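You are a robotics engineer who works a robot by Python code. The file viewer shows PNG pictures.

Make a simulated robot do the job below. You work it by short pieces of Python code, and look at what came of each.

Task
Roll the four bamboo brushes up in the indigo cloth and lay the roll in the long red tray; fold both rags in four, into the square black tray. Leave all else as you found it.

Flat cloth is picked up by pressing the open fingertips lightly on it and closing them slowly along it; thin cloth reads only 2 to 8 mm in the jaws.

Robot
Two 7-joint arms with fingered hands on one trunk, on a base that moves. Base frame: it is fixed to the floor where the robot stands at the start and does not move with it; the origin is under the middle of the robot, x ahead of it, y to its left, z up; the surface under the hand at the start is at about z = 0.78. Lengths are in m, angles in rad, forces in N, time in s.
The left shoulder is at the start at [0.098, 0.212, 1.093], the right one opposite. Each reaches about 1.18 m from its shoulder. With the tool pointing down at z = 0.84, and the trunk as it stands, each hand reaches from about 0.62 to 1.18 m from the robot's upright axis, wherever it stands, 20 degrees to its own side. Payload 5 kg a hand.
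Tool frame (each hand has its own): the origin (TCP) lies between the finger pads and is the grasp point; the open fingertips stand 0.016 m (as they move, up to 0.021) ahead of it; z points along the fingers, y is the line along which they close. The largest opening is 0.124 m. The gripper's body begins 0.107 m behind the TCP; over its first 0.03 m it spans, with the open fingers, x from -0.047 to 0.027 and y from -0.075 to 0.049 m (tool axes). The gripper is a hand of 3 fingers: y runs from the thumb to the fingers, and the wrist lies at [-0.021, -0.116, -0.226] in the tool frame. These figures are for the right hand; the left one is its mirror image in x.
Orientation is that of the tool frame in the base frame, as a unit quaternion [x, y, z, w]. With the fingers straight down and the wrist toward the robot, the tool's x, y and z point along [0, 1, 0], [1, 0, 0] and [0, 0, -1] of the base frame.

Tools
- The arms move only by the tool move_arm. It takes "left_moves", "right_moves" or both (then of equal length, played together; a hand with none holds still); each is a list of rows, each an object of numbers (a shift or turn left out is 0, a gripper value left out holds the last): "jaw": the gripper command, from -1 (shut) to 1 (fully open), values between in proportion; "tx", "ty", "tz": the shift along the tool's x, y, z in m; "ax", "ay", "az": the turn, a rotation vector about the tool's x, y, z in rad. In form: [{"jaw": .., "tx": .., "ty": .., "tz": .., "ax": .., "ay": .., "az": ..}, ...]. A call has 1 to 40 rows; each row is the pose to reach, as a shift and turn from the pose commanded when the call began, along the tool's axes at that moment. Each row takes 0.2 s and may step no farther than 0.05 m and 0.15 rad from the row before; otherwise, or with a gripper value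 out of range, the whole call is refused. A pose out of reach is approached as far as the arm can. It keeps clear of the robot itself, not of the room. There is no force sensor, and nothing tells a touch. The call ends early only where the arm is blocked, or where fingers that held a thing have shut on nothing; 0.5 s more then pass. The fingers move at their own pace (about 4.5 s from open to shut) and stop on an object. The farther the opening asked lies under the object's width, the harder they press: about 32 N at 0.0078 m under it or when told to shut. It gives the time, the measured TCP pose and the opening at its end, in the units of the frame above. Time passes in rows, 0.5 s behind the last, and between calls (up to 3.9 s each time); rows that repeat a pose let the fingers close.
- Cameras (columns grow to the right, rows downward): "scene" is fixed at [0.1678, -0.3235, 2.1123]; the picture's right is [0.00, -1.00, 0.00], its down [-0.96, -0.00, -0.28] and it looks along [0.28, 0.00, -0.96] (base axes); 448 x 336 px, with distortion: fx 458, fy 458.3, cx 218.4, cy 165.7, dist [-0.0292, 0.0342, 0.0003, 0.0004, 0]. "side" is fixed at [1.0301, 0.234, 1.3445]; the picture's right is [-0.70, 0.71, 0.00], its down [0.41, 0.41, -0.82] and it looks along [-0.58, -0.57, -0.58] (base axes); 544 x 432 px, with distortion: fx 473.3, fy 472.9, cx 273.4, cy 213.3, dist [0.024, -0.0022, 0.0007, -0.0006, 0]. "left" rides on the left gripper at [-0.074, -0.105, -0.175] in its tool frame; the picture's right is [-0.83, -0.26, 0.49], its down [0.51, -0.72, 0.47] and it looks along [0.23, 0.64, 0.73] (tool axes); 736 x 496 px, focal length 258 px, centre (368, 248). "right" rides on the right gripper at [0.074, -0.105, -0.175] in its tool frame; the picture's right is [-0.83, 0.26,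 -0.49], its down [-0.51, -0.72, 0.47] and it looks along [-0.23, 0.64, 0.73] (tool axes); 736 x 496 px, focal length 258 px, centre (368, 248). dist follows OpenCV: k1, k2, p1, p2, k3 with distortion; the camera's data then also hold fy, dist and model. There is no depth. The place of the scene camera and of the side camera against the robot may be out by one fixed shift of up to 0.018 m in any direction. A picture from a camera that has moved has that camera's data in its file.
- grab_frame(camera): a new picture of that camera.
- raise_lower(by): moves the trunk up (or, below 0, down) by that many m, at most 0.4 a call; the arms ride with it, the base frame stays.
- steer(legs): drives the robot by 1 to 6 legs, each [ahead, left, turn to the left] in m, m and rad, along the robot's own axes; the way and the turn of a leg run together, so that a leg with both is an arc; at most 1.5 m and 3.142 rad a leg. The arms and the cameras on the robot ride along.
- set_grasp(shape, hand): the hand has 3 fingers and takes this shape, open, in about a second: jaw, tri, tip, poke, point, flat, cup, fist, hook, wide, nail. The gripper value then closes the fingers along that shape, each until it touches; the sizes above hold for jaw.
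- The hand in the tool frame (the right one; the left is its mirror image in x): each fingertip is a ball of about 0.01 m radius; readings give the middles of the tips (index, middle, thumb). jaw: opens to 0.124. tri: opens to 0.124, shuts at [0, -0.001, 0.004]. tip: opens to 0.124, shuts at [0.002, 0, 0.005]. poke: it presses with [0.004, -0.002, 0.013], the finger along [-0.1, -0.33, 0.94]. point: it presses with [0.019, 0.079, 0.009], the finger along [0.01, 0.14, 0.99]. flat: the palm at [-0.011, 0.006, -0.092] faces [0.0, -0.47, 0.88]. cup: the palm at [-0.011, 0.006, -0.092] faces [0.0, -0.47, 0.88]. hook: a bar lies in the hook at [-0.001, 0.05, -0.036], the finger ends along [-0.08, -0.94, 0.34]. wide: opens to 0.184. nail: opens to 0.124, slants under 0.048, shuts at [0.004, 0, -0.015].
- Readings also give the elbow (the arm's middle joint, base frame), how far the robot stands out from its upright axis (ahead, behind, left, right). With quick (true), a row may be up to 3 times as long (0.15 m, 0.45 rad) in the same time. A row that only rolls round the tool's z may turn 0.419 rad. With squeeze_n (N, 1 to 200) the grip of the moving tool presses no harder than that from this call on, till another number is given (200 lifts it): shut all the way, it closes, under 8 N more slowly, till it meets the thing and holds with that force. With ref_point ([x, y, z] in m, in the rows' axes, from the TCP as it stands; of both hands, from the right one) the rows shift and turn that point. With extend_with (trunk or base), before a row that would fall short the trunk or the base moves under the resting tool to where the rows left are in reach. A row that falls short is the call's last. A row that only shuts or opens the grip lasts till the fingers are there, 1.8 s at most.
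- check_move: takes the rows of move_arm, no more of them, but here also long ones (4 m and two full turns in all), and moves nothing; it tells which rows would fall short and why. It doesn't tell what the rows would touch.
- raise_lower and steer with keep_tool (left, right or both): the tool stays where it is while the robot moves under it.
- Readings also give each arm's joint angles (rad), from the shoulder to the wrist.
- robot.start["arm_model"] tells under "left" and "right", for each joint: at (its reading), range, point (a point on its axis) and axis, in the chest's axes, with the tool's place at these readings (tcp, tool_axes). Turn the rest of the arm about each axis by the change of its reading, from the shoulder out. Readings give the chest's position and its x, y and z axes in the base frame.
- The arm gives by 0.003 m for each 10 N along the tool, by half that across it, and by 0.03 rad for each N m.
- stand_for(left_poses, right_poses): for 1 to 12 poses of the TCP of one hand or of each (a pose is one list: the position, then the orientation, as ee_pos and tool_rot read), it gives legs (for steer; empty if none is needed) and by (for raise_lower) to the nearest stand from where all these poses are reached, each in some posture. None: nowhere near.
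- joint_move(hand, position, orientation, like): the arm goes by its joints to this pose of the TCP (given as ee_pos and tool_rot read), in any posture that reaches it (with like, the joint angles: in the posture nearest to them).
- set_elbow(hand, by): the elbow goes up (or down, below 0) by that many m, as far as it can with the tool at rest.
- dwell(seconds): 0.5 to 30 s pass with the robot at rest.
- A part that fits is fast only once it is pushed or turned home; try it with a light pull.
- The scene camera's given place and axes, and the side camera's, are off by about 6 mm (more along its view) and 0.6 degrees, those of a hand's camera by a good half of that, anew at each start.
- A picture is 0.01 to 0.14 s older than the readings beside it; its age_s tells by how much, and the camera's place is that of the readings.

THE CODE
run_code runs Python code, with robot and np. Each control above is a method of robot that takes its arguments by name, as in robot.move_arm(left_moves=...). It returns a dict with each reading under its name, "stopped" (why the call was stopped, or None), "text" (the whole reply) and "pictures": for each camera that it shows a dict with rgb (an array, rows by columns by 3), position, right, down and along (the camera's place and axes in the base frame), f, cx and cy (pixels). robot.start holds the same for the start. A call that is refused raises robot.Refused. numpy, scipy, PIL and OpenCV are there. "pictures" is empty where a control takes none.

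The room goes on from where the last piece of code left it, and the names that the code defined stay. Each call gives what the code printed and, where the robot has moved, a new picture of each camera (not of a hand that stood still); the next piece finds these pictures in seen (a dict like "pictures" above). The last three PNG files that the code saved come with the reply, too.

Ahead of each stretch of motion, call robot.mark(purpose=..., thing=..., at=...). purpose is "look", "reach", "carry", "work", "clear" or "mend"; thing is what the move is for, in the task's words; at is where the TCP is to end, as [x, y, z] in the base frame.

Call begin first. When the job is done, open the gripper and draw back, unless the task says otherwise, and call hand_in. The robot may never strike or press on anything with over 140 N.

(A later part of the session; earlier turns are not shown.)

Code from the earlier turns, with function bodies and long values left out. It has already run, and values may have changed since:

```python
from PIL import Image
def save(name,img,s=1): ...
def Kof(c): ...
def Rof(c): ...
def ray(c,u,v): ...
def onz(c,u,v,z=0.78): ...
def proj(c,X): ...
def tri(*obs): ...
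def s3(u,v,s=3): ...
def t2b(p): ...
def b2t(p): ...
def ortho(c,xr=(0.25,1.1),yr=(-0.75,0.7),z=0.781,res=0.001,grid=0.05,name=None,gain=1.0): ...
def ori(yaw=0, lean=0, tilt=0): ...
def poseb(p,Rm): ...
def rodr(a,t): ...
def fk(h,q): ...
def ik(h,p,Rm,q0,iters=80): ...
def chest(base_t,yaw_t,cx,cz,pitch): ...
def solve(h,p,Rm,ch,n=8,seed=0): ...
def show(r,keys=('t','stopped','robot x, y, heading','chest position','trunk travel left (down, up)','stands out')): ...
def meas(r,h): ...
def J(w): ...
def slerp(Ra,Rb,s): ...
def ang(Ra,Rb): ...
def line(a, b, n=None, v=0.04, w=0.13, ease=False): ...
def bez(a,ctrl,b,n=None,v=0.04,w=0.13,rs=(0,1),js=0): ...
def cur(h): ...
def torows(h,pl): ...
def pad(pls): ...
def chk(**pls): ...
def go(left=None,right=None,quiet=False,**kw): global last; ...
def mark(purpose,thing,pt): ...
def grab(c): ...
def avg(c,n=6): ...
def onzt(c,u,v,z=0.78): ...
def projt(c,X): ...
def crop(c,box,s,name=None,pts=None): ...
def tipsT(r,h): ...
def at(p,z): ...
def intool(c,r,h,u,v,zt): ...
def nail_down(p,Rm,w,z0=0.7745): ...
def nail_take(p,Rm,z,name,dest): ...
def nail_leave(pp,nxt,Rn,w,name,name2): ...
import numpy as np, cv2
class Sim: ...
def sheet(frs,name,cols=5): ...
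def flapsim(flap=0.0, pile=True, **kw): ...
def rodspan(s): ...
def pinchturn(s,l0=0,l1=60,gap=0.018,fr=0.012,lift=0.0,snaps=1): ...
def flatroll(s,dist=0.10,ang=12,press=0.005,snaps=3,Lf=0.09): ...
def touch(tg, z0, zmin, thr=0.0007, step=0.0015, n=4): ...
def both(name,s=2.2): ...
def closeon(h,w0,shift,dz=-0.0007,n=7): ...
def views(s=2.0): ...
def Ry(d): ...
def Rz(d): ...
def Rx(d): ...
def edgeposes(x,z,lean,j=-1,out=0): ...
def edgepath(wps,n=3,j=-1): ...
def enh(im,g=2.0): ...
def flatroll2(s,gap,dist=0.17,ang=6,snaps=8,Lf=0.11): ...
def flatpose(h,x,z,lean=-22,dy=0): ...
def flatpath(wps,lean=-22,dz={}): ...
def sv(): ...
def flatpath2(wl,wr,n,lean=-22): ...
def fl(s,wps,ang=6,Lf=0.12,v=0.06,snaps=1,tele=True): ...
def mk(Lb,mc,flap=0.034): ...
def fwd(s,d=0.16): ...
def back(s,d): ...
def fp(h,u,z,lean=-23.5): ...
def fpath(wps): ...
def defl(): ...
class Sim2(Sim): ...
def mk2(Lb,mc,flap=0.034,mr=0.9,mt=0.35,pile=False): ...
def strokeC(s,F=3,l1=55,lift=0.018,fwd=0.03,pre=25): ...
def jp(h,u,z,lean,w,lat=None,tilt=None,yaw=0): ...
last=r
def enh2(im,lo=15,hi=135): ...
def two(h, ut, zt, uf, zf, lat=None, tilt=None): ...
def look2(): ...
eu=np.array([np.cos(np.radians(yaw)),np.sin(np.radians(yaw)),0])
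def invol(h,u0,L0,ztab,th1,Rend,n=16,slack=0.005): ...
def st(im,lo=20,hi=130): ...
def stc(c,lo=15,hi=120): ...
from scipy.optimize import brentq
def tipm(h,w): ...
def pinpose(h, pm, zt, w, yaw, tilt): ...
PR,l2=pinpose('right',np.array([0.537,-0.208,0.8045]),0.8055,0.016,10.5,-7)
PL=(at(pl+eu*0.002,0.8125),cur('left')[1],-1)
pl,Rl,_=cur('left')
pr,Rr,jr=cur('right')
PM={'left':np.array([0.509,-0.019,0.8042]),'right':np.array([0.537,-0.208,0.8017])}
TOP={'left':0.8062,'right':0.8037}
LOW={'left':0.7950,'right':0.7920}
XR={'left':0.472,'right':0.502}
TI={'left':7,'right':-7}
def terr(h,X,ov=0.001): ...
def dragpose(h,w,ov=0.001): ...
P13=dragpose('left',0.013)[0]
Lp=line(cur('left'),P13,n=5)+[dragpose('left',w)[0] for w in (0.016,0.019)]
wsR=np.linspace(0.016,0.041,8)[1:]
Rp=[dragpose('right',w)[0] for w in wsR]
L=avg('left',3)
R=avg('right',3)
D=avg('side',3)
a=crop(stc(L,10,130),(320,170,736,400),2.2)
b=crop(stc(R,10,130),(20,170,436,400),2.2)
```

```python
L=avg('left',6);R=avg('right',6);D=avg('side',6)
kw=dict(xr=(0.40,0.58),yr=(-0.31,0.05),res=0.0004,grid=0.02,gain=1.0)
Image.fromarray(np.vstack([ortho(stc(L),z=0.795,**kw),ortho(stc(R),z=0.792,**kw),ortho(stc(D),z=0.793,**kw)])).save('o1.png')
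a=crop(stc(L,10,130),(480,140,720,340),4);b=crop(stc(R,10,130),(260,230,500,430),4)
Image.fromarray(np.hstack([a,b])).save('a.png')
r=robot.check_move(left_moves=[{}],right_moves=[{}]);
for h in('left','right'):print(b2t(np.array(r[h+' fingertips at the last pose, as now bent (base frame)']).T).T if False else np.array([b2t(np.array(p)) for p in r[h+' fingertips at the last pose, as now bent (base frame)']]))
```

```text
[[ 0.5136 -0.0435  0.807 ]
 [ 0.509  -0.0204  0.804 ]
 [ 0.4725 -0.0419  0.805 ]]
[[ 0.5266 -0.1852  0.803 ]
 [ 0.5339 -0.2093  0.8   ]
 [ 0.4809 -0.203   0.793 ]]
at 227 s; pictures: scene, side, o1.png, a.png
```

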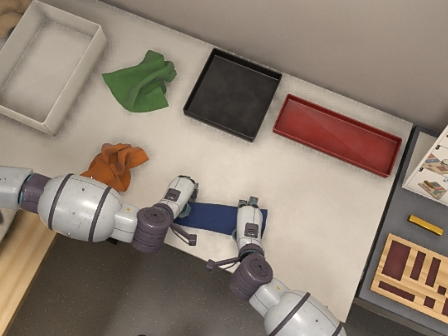

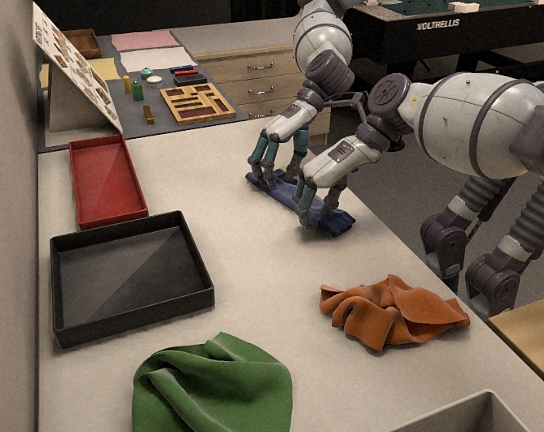

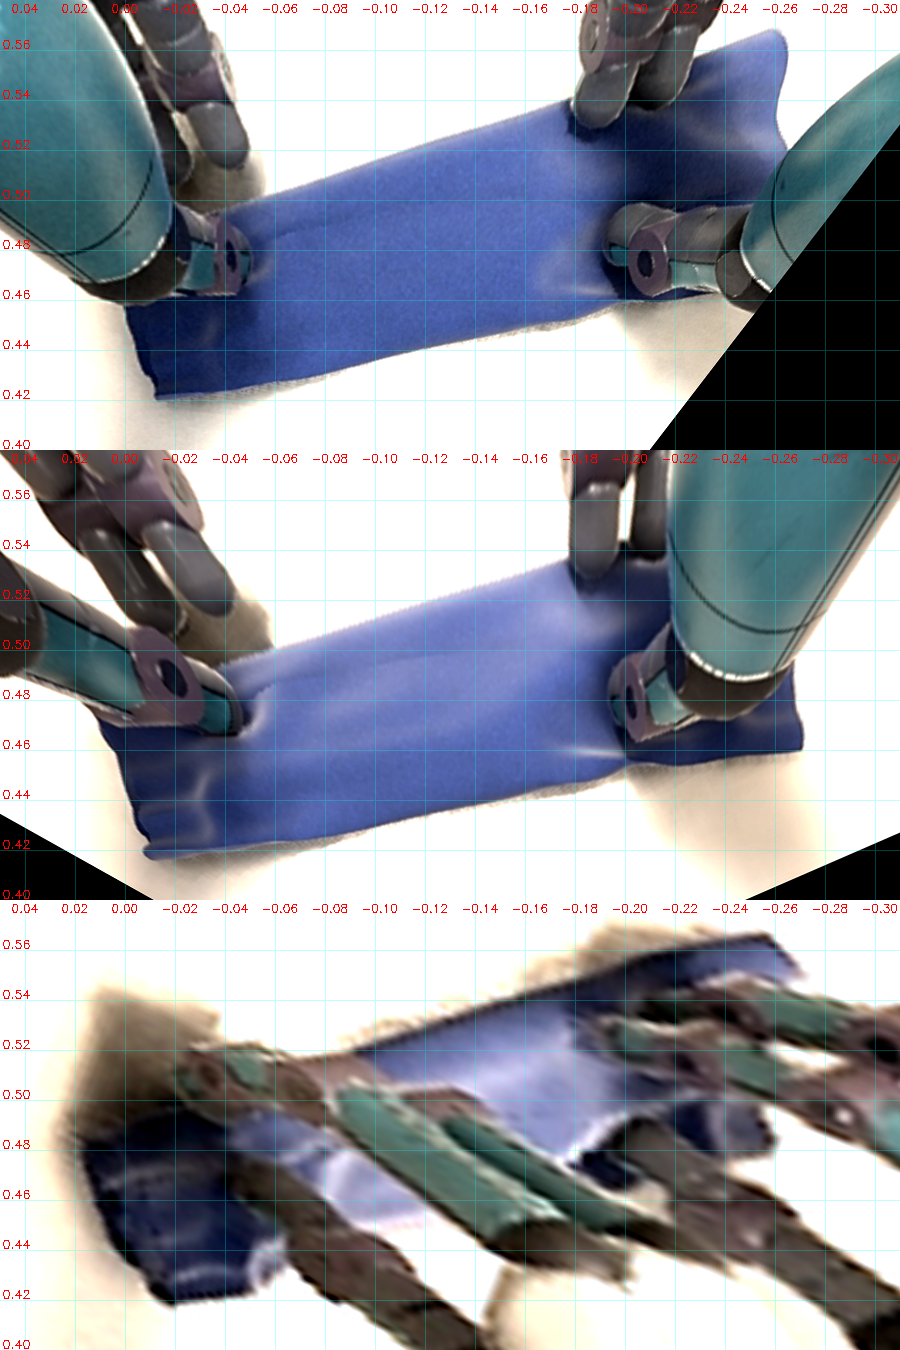

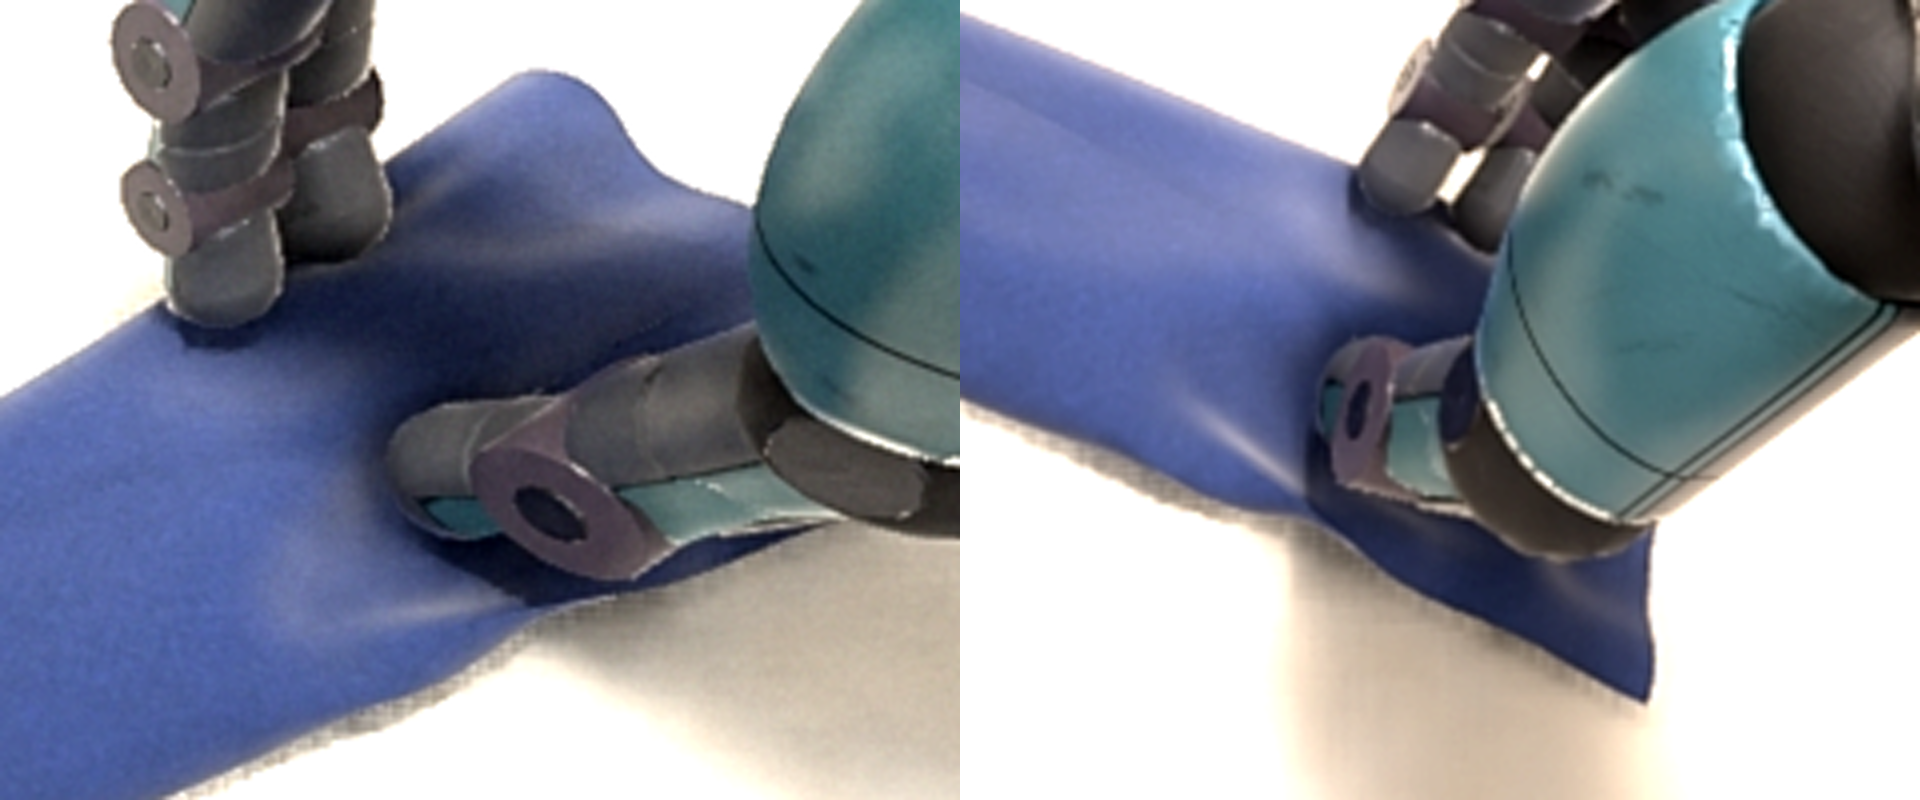

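```python
PM['right']=np.array([0.537,-0.208,0.7985])
Rp=[dragpose('right',w,0.0022)[0] for w in np.linspace(0.041,0.068,10)]
mark('work','indigo cloth, slide the hem out',Rp[-1][0])
go(right=Rp)
print(tipsT(last,'right'))
L=last['pictures'].get('left',None) or grab('left');R=last['pictures']['right']
L=grab('left')
kw=dict(xr=(0.40,0.58),yr=(-0.31,0.05),res=0.0004,grid=0.02,gain=1.0)
Image.fromarray(np.vstack([ortho(stc(L),z=0.788,**kw),ortho(stc(R),z=0.785,**kw)])).save('o1.png')
a=crop(stc(L,10,130),(480,140,720,340),4);b=crop(stc(R,10,130),(260,230,500,430),4)
Image.fromarray(np.hstack([a,b])).save('a.png')
```

```text
t 229.1 right at [ 0.4912 -0.201   0.8021] err mm [ 0.8 -0.2  2.8] rot [-0.005  0.005  0.004] w 0.0719 tips [[0.009, 0.043, 0.0047], [-0.0155, 0.0432, 0.0047], [0.0001, -0.0498, 0.0034]]
[[ 0.5317 -0.1836  0.8042]
 [ 0.5368 -0.2074  0.8014]
 [ 0.443  -0.2096  0.7922]]
Traceback (most recent call last):
  File "code89", line 6, in <module>
    L=last['pictures'].get('left',None) or grab('left');R=last['pictures']['right']
                                                          ~~~~~~~~~~~~~~~~^^^^^^^^^
KeyError: 'right'
at 229 s; pictures: scene, right, side
```

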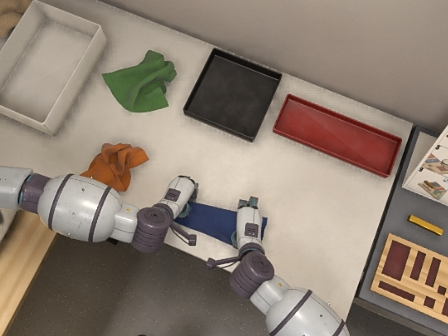

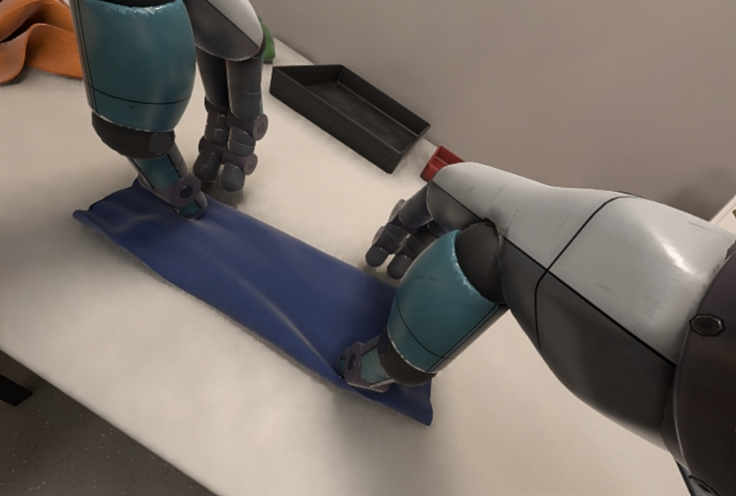

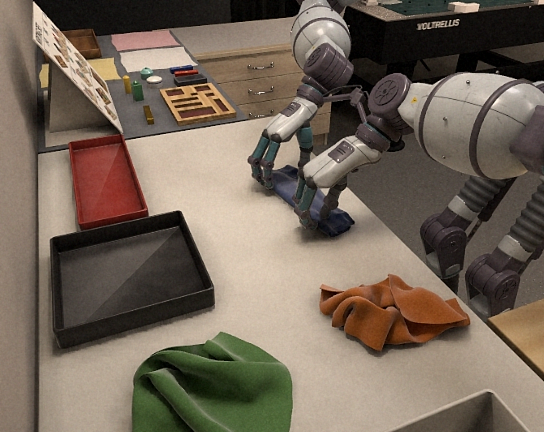

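```python
L=avg('left',4);R=avg('right',4);D=avg('side',4)
kw=dict(xr=(0.38,0.56),yr=(-0.31,0.05),res=0.0004,grid=0.02,gain=1.0)
Image.fromarray(np.vstack([ortho(stc(L),z=0.793,**kw),ortho(stc(R),z=0.79,**kw)])).save('o1.png')
a=crop(stc(L,10,130),(330,140,736,420),2.3);b=crop(stc(R,10,130),(50,160,456,440),2.3)
Image.fromarray(np.hstack([a,b])).save('a.png');crop(stc(D,5,160),(240,150,370,250),8,'b.png')
```

```text
at 229 s; pictures: o1.png, a.png, b.png
```

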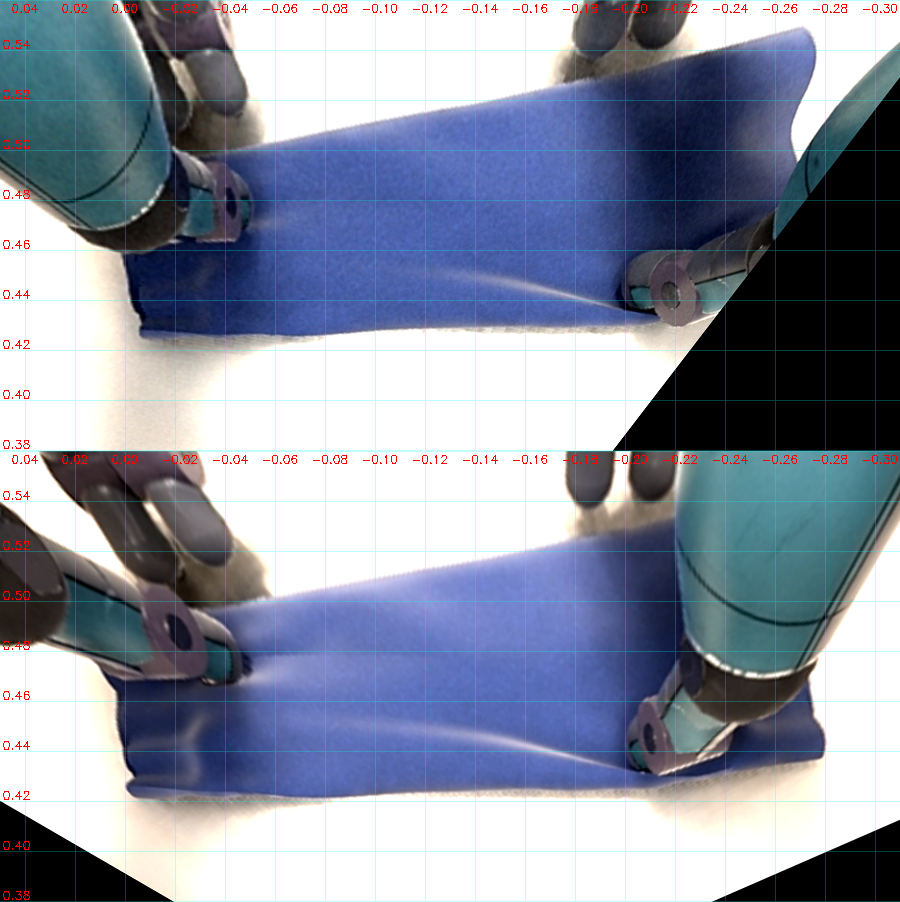

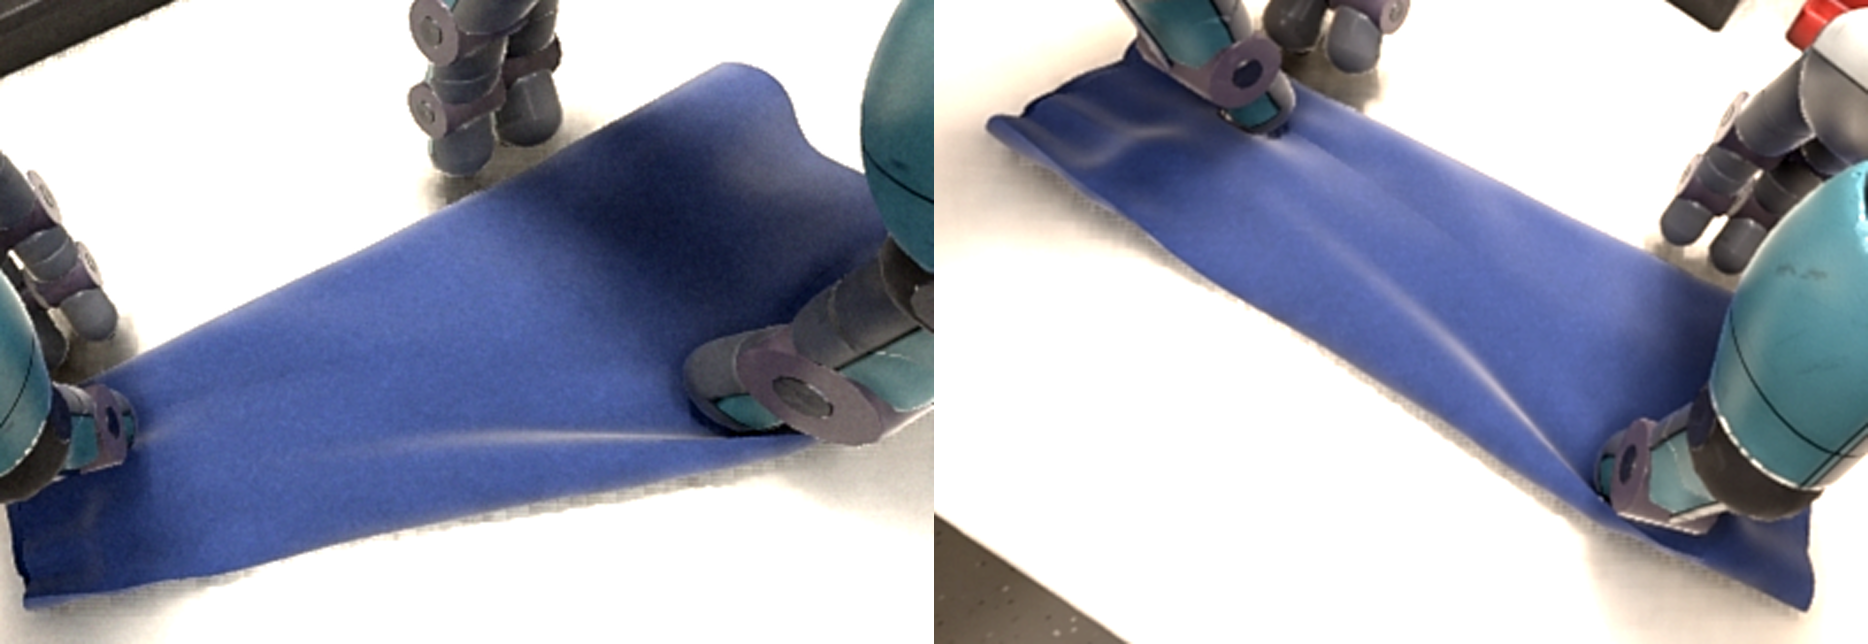

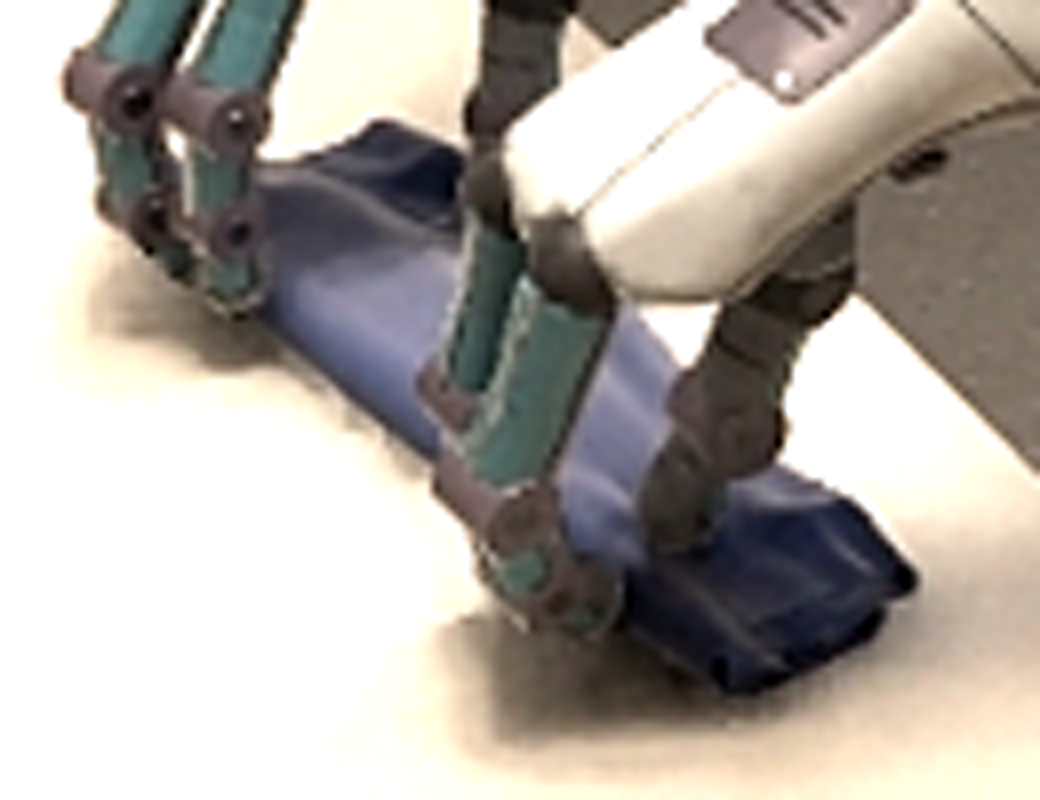

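```python
L=avg('left',14);R=avg('right',14);D=avg('side',14)
def hp(im,s1=1.2,s2=8,g=14):
    x=im.astype(np.float32).mean(2);x=np.log(x+5);y=(cv2.GaussianBlur(x,(0,0),s1)-cv2.GaussianBlur(x,(0,0),s2))*g*128+128
    return np.repeat(np.clip(y,0,255).astype(np.uint8)[...,None],3,2)
def ohp(c,z,g=14,s2=4,**kw):
    c=dict(c);c['rgb']=hp(c['rgb'],0.6,s2,g);return ortho(c,z=z,**kw)
kw=dict(xr=(0.40,0.56),yr=(-0.31,0.05),res=0.0004,grid=0.02)
Image.fromarray(np.vstack([ohp(L,0.795,**kw),ohp(R,0.792,**kw),ohp(D,0.793,g=4,**kw)])).save('o1.png')
```

```text
at 229 s; pictures: o1.png
```

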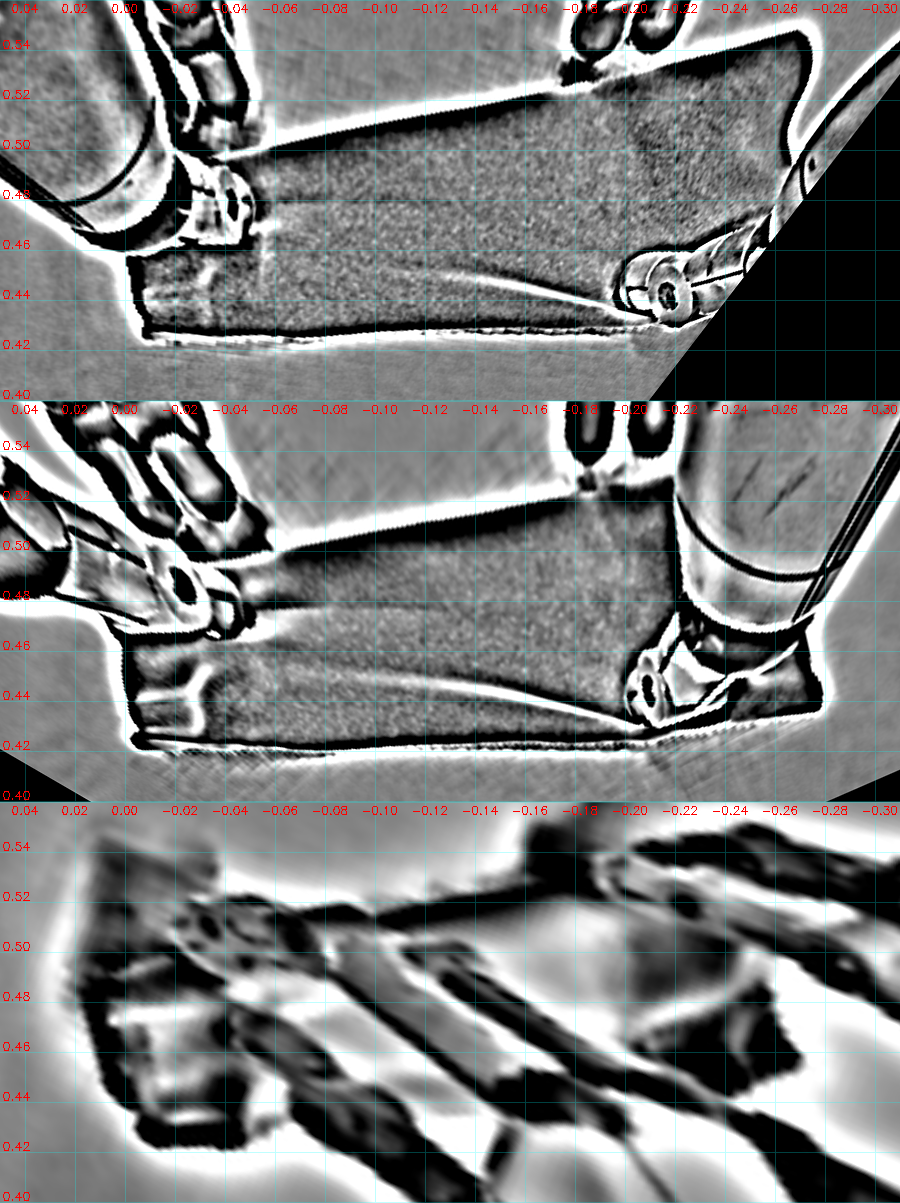

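```python
def pinpose2(h,pf,zt,w,yaw,tilt=0):
    # point midway between index and middle tip centres at pf, thumb tip centre at height zt
    t=tipm(h,w);f0=(t[0]+t[1])/2
    f=lambda ln:(pf+ori(yaw,ln,tilt)@(t[2]-f0))[2]-zt
    ln=brentq(f,-50,50);Rm=ori(yaw,ln,tilt)
    return (pf-Rm@f0,Rm,J(w)),ln
PLh,ln=pinpose2('left',np.array([0.4995,-0.097,0.8135]),0.8142,0.015,10.0);print(PLh[0],ln)
pl,Rl,jl=cur('left');pr,Rr,jr=cur('right')
PRh=(np.array([0.505,-0.285,0.845]),ori(10,-3,-8),J(0.068))
mark('reach','indigo cloth, doubled hem',PLh[0])
Lp=[(at(pl,0.816),Rl,jl)];Lp+=bez(Lp[-1],[at(pl,0.83),at(PLh[0],0.83)],PLh,n=8)
Rp=[(at(pr,0.810),Rr,jr)];Rp+=bez(Rp[-1],[at(pr,0.845)],PRh,n=6)
go(left=Lp,right=Rp)
print(tipsT(last,'left'))
L=avg('left',8);R=avg('right',8)
Image.fromarray(np.vstack([ohp(L,0.795,**kw),ohp(R,0.792,**kw),ortho(stc(R),z=0.792,**kw)])).save('o1.png')
```

```text
[ 0.4831 -0.1036  0.8183] -0.5276458849912897
t 231.5 left at [ 0.4831 -0.1036  0.8179] err mm [ 0.  -0.  -0.4] rot [ 0.002 -0.002  0.003] w 0.0159 tips [[-0.0097, 0.0175, 0.0044], [0.0155, 0.0163, 0.0048], [-0.0004, -0.0189, 0.0027]]
t 231.5 right at [ 0.5058 -0.2856  0.8447] err mm [ 0.8 -0.6 -0.3] rot [0.001 0.002 0.001] w 0.0684 tips [[0.009, 0.043, 0.0047], [-0.0155, 0.0432, 0.0047], [0.0001, -0.0461, 0.0044]]
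[[ 0.5021 -0.1101  0.8137]
 [ 0.4965 -0.0855  0.8133]
 [ 0.4646 -0.1073  0.815 ]]
at 231 s; pictures: scene, right, left, side, o1.png
```

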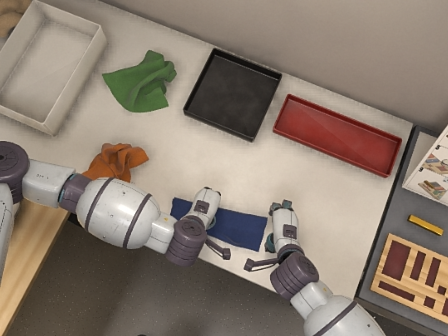

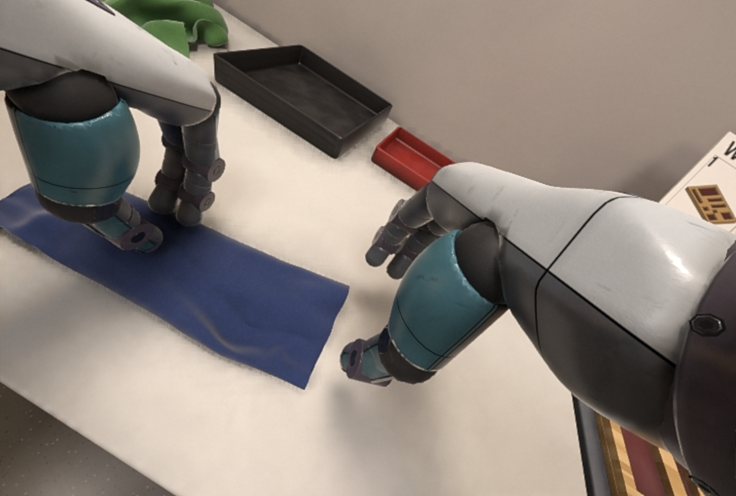

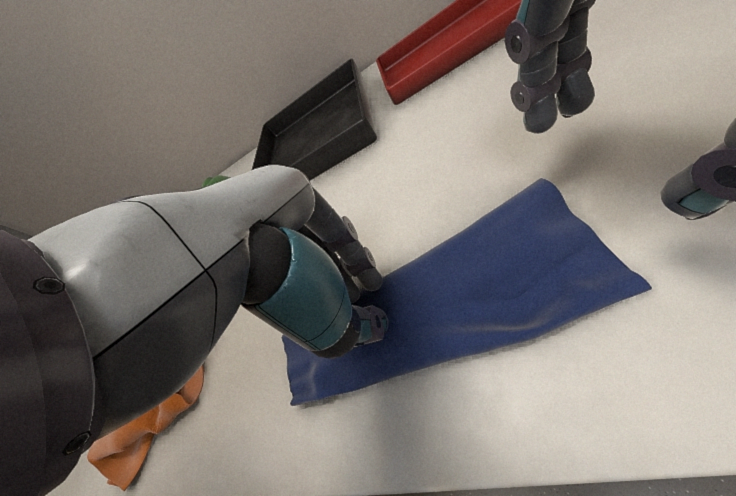

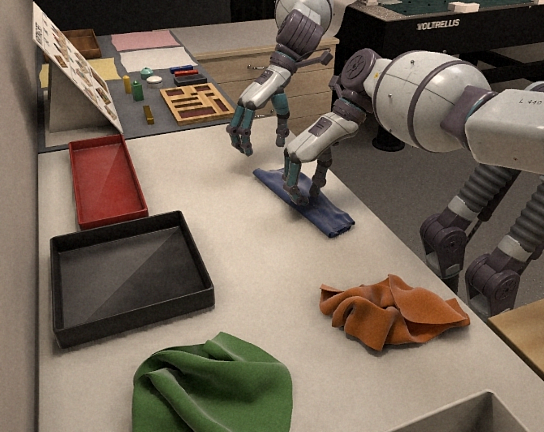

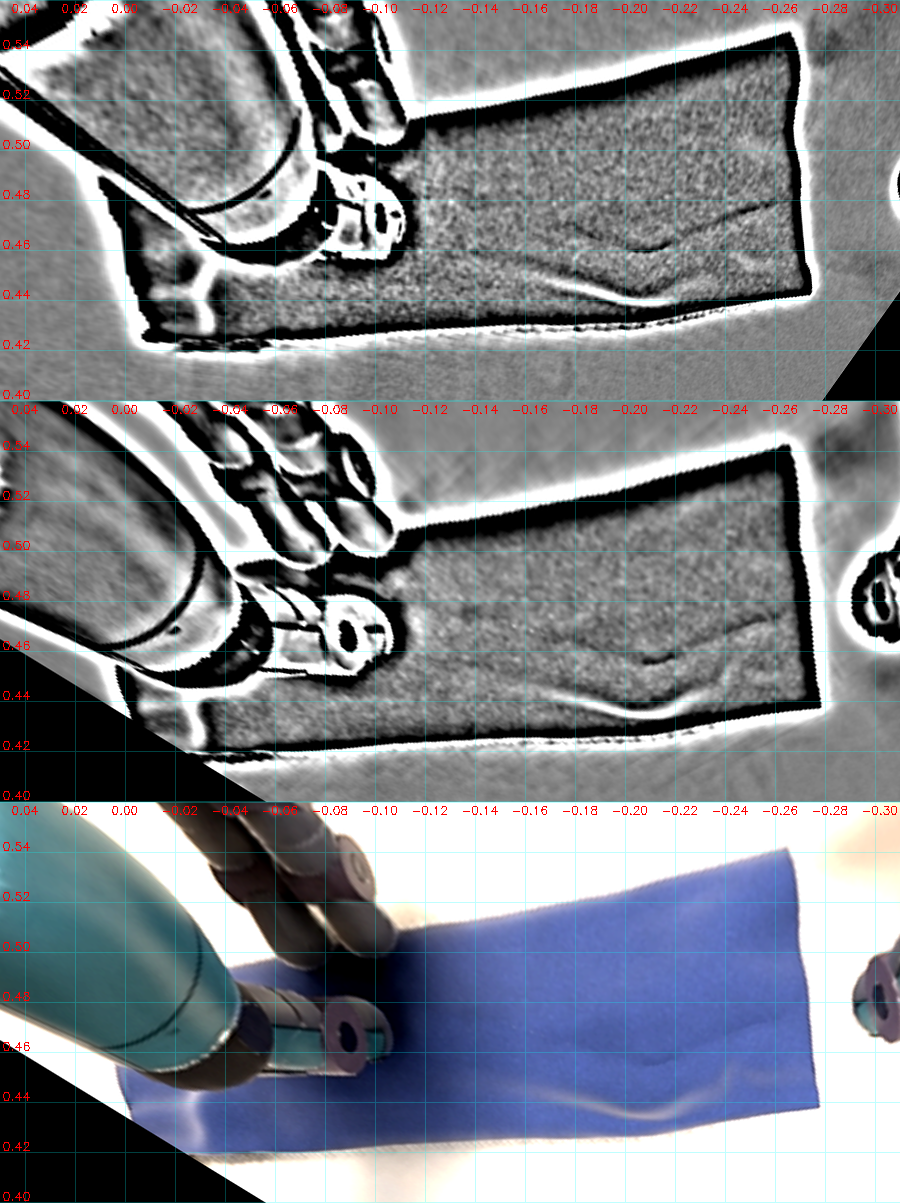

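```python
XR['left']=0.465
def dragpose2(h,pf,w,ov,yaw=10.0):
    zt=TOP[h]
    for k in range(30):
        P,ln=pinpose2(h,pf,zt,w,yaw);X=(P[0]+P[1]@tipm(h,w)[2])[0];zt=0.7*zt+0.3*terr(h,X,ov)
    return P,ln,X,zt
pf=np.array([0.4990,-0.097,0.8005])
P0=dragpose2('left',pf,0.015,0.0045)[0]
Lp=line(cur('left'),P0,n=5,ease=True)
ws=np.r_[np.arange(0.018,0.034,0.003),np.arange(0.037,0.094,0.004)]
for w in ws:
    P,ln,X,zt=dragpose2('left',pf,w,0.0045 if w<0.04 else 0.004);Lp.append(P)
    print('%.3f %.1f %.4f %.4f'%(w,ln,X,zt),end=' | ')
Lp+=line(Lp[-1],(Lp[-1][0]+[0,0,0.03],Lp[-1][1],Lp[-1][2]),n=4,ease=True)
print(len(Lp))
mark('work','indigo cloth, slide the hem out',Lp[-1][0])
go(left=Lp)
L=avg('left',8);R=avg('right',8);D=avg('side',4)
kw=dict(xr=(0.35,0.56),yr=(-0.31,0.05),res=0.0004,grid=0.02)
Image.fromarray(np.vstack([np.hstack([ohp(L,0.79,**kw),ohp(R,0.787,**kw)]),np.hstack([ortho(stc(L),z=0.79,**kw),ortho(stc(R),z=0.787,**kw)])])).save('o1.png')
crop(stc(D,5,160),(240,150,380,250),8,'b.png')
```

```text
0.018 -0.3 0.4615 0.8014 | 0.021 -1.5 0.4585 0.8005 | 0.024 -3.3 0.4556 0.7990 | 0.027 -5.7 0.4527 0.7969 | 0.030 -8.9 0.4501 0.7938 | 0.033 -11.9 0.4476 0.7905 | 0.037 -11.1 0.4436 0.7905 | 0.041 -10.0 0.4395 0.7910 | 0.045 -9.4 0.4356 0.7910 | 0.049 -8.9 0.4316 0.7910 | 0.053 -8.5 0.4276 0.7910 | 0.057 -8.1 0.4236 0.7910 | 0.061 -7.7 0.4197 0.7910 | 0.065 -7.4 0.4157 0.7910 | 0.069 -7.1 0.4117 0.7910 | 0.073 -6.8 0.4078 0.7910 | 0.077 -6.6 0.4038 0.7910 | 0.081 -6.4 0.3999 0.7910 | 0.085 -6.2 0.3959 0.7910 | 0.089 -6.0 0.3919 0.7910 | 0.093 -5.9 0.3880 0.7910 | 30
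t 237.8 left at [ 0.4448 -0.1106  0.8297] err mm [ 0.8 -0.2 -0. ] rot [-0.003 -0.003  0.001] w 0.0907 tips [[-0.0085, 0.0557, 0.0042], [0.0161, 0.056, 0.0049], [0.0006, -0.0569, 0.0033]]
at 238 s; pictures: scene, left, side, o1.png, b.png
```

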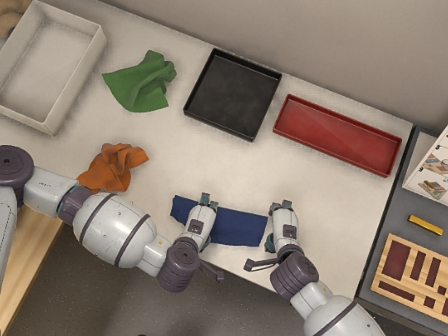

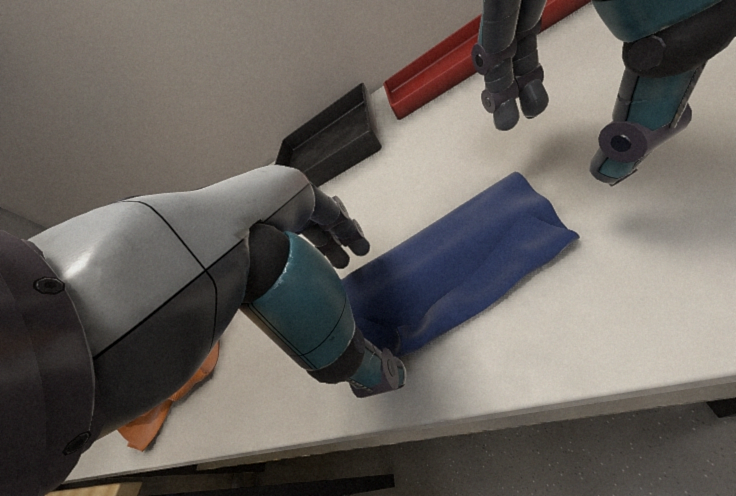

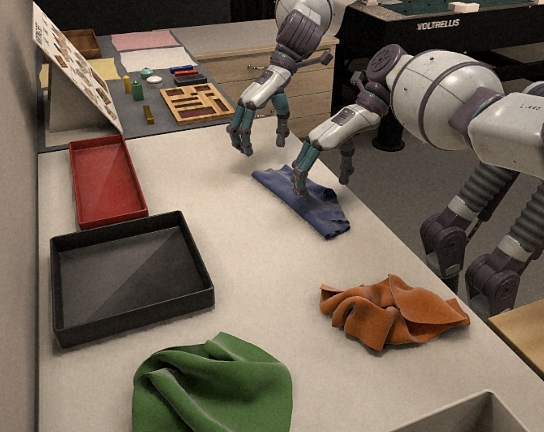

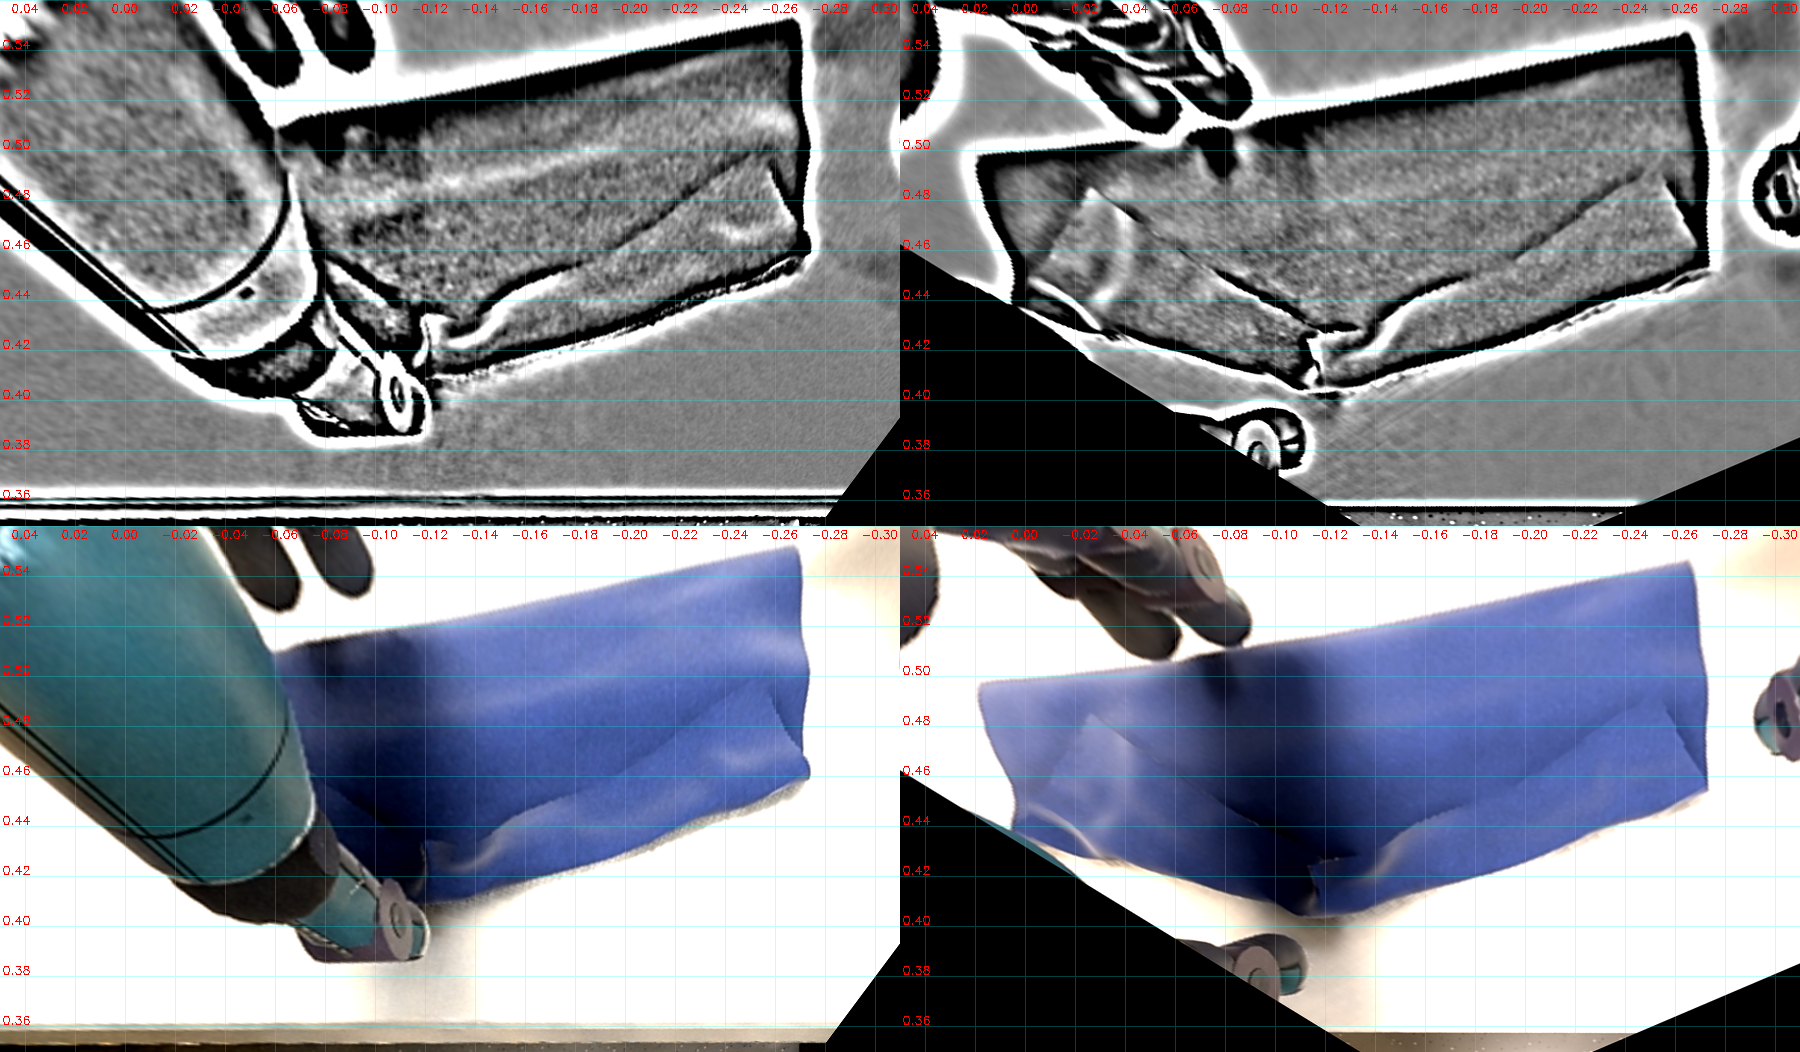

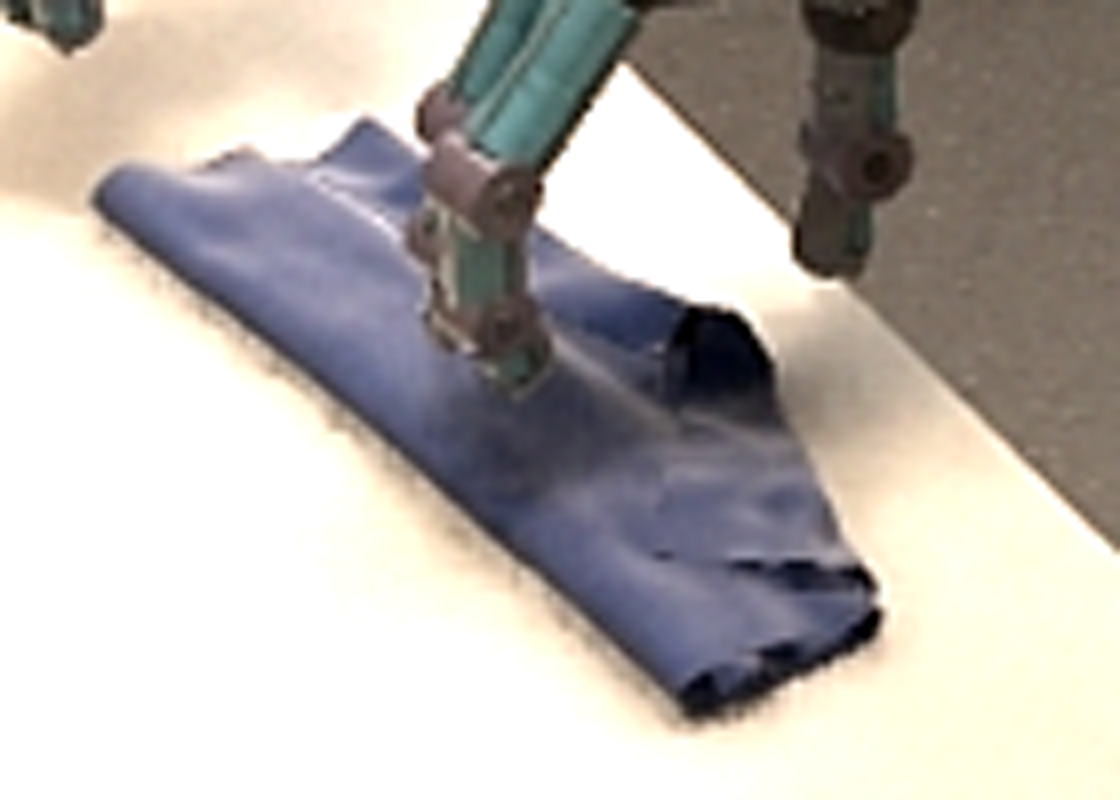

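```python
XR['left']=0.458
def dragL(w,ov,dz=0):
    pf=np.array([0.4935,-0.0215,0.8005+dz]);zt=TOP['left']
    for k in range(30):
        P,ln=pinpose2('left',pf,zt+dz,w,1.0,-2);X=(P[0]+P[1]@tipm('left',w)[2])[0];zt=0.7*zt+0.3*terr('left',X,ov)
    return P
def dragR(w,dz=0):
    return pinpose('right',np.array([0.5155,-0.2625,0.7925-0.0055+dz]),0.7922-0.0045+dz,w,12,-10)[0]
HL=dragL(0.013,0.0045,0.014);HR=dragR(0.015,0.018)
print(HL[0]+tipm('left',0.013)@HL[1].T,HR[0]+tipm('right',0.015)@HR[1].T)
mark('reach','indigo cloth, corners of the hem',HL[0])
go(left=bez(cur('left'),[at(HL[0],0.84)],HL,n=14),right=bez(cur('right'),[at(HR[0],0.845)],HR,n=14))
print(tipsT(last,'left'),tipsT(last,'right'))
L=avg('left',6);R=avg('right',6);D=avg('side',4)
a=crop(stc(L,10,130),(300,140,736,420),2.1);b=crop(stc(R,10,130),(20,140,456,420),2.1)
Image.fromarray(np.hstack([a,b])).save('a.png');crop(stc(D,5,160),(240,150,380,250),8,'b.png')
```

```text
[[ 0.4935 -0.0341  0.8141]
 [ 0.4935 -0.0089  0.8149]
 [ 0.4598 -0.0258  0.8157]] [[ 0.5095 -0.2383  0.8093]
 [ 0.5155 -0.2625  0.805 ]
 [ 0.4768 -0.2545  0.8057]]
t 241.0 left at [ 0.478  -0.0253  0.8189] err mm [ 0.7  0.3 -0.6] rot [-0.003 -0.001  0.001] w 0.0122 tips [[-0.008, 0.0157, 0.0057], [0.0157, 0.0166, 0.005], [-0.0003, -0.0171, 0.0033]]
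t 241.0 right at [ 0.4952 -0.252   0.8105] err mm [ 0.6 -0.6 -0.7] rot [ 0.003  0.    -0.002] w 0.0146 tips [[0.0088, 0.017, 0.0049], [-0.0164, 0.0167, 0.0046], [-0.0006, -0.0177, 0.004]]
[[ 0.4938 -0.0328  0.8128]
 [ 0.4943 -0.0091  0.8143]
 [ 0.4609 -0.0258  0.8157]] [[ 0.5101 -0.2392  0.8087]
 [ 0.5153 -0.2635  0.8046]
 [ 0.4783 -0.2555  0.8049]]
at 241 s; pictures: scene, right, left, side, a.png, b.png
```

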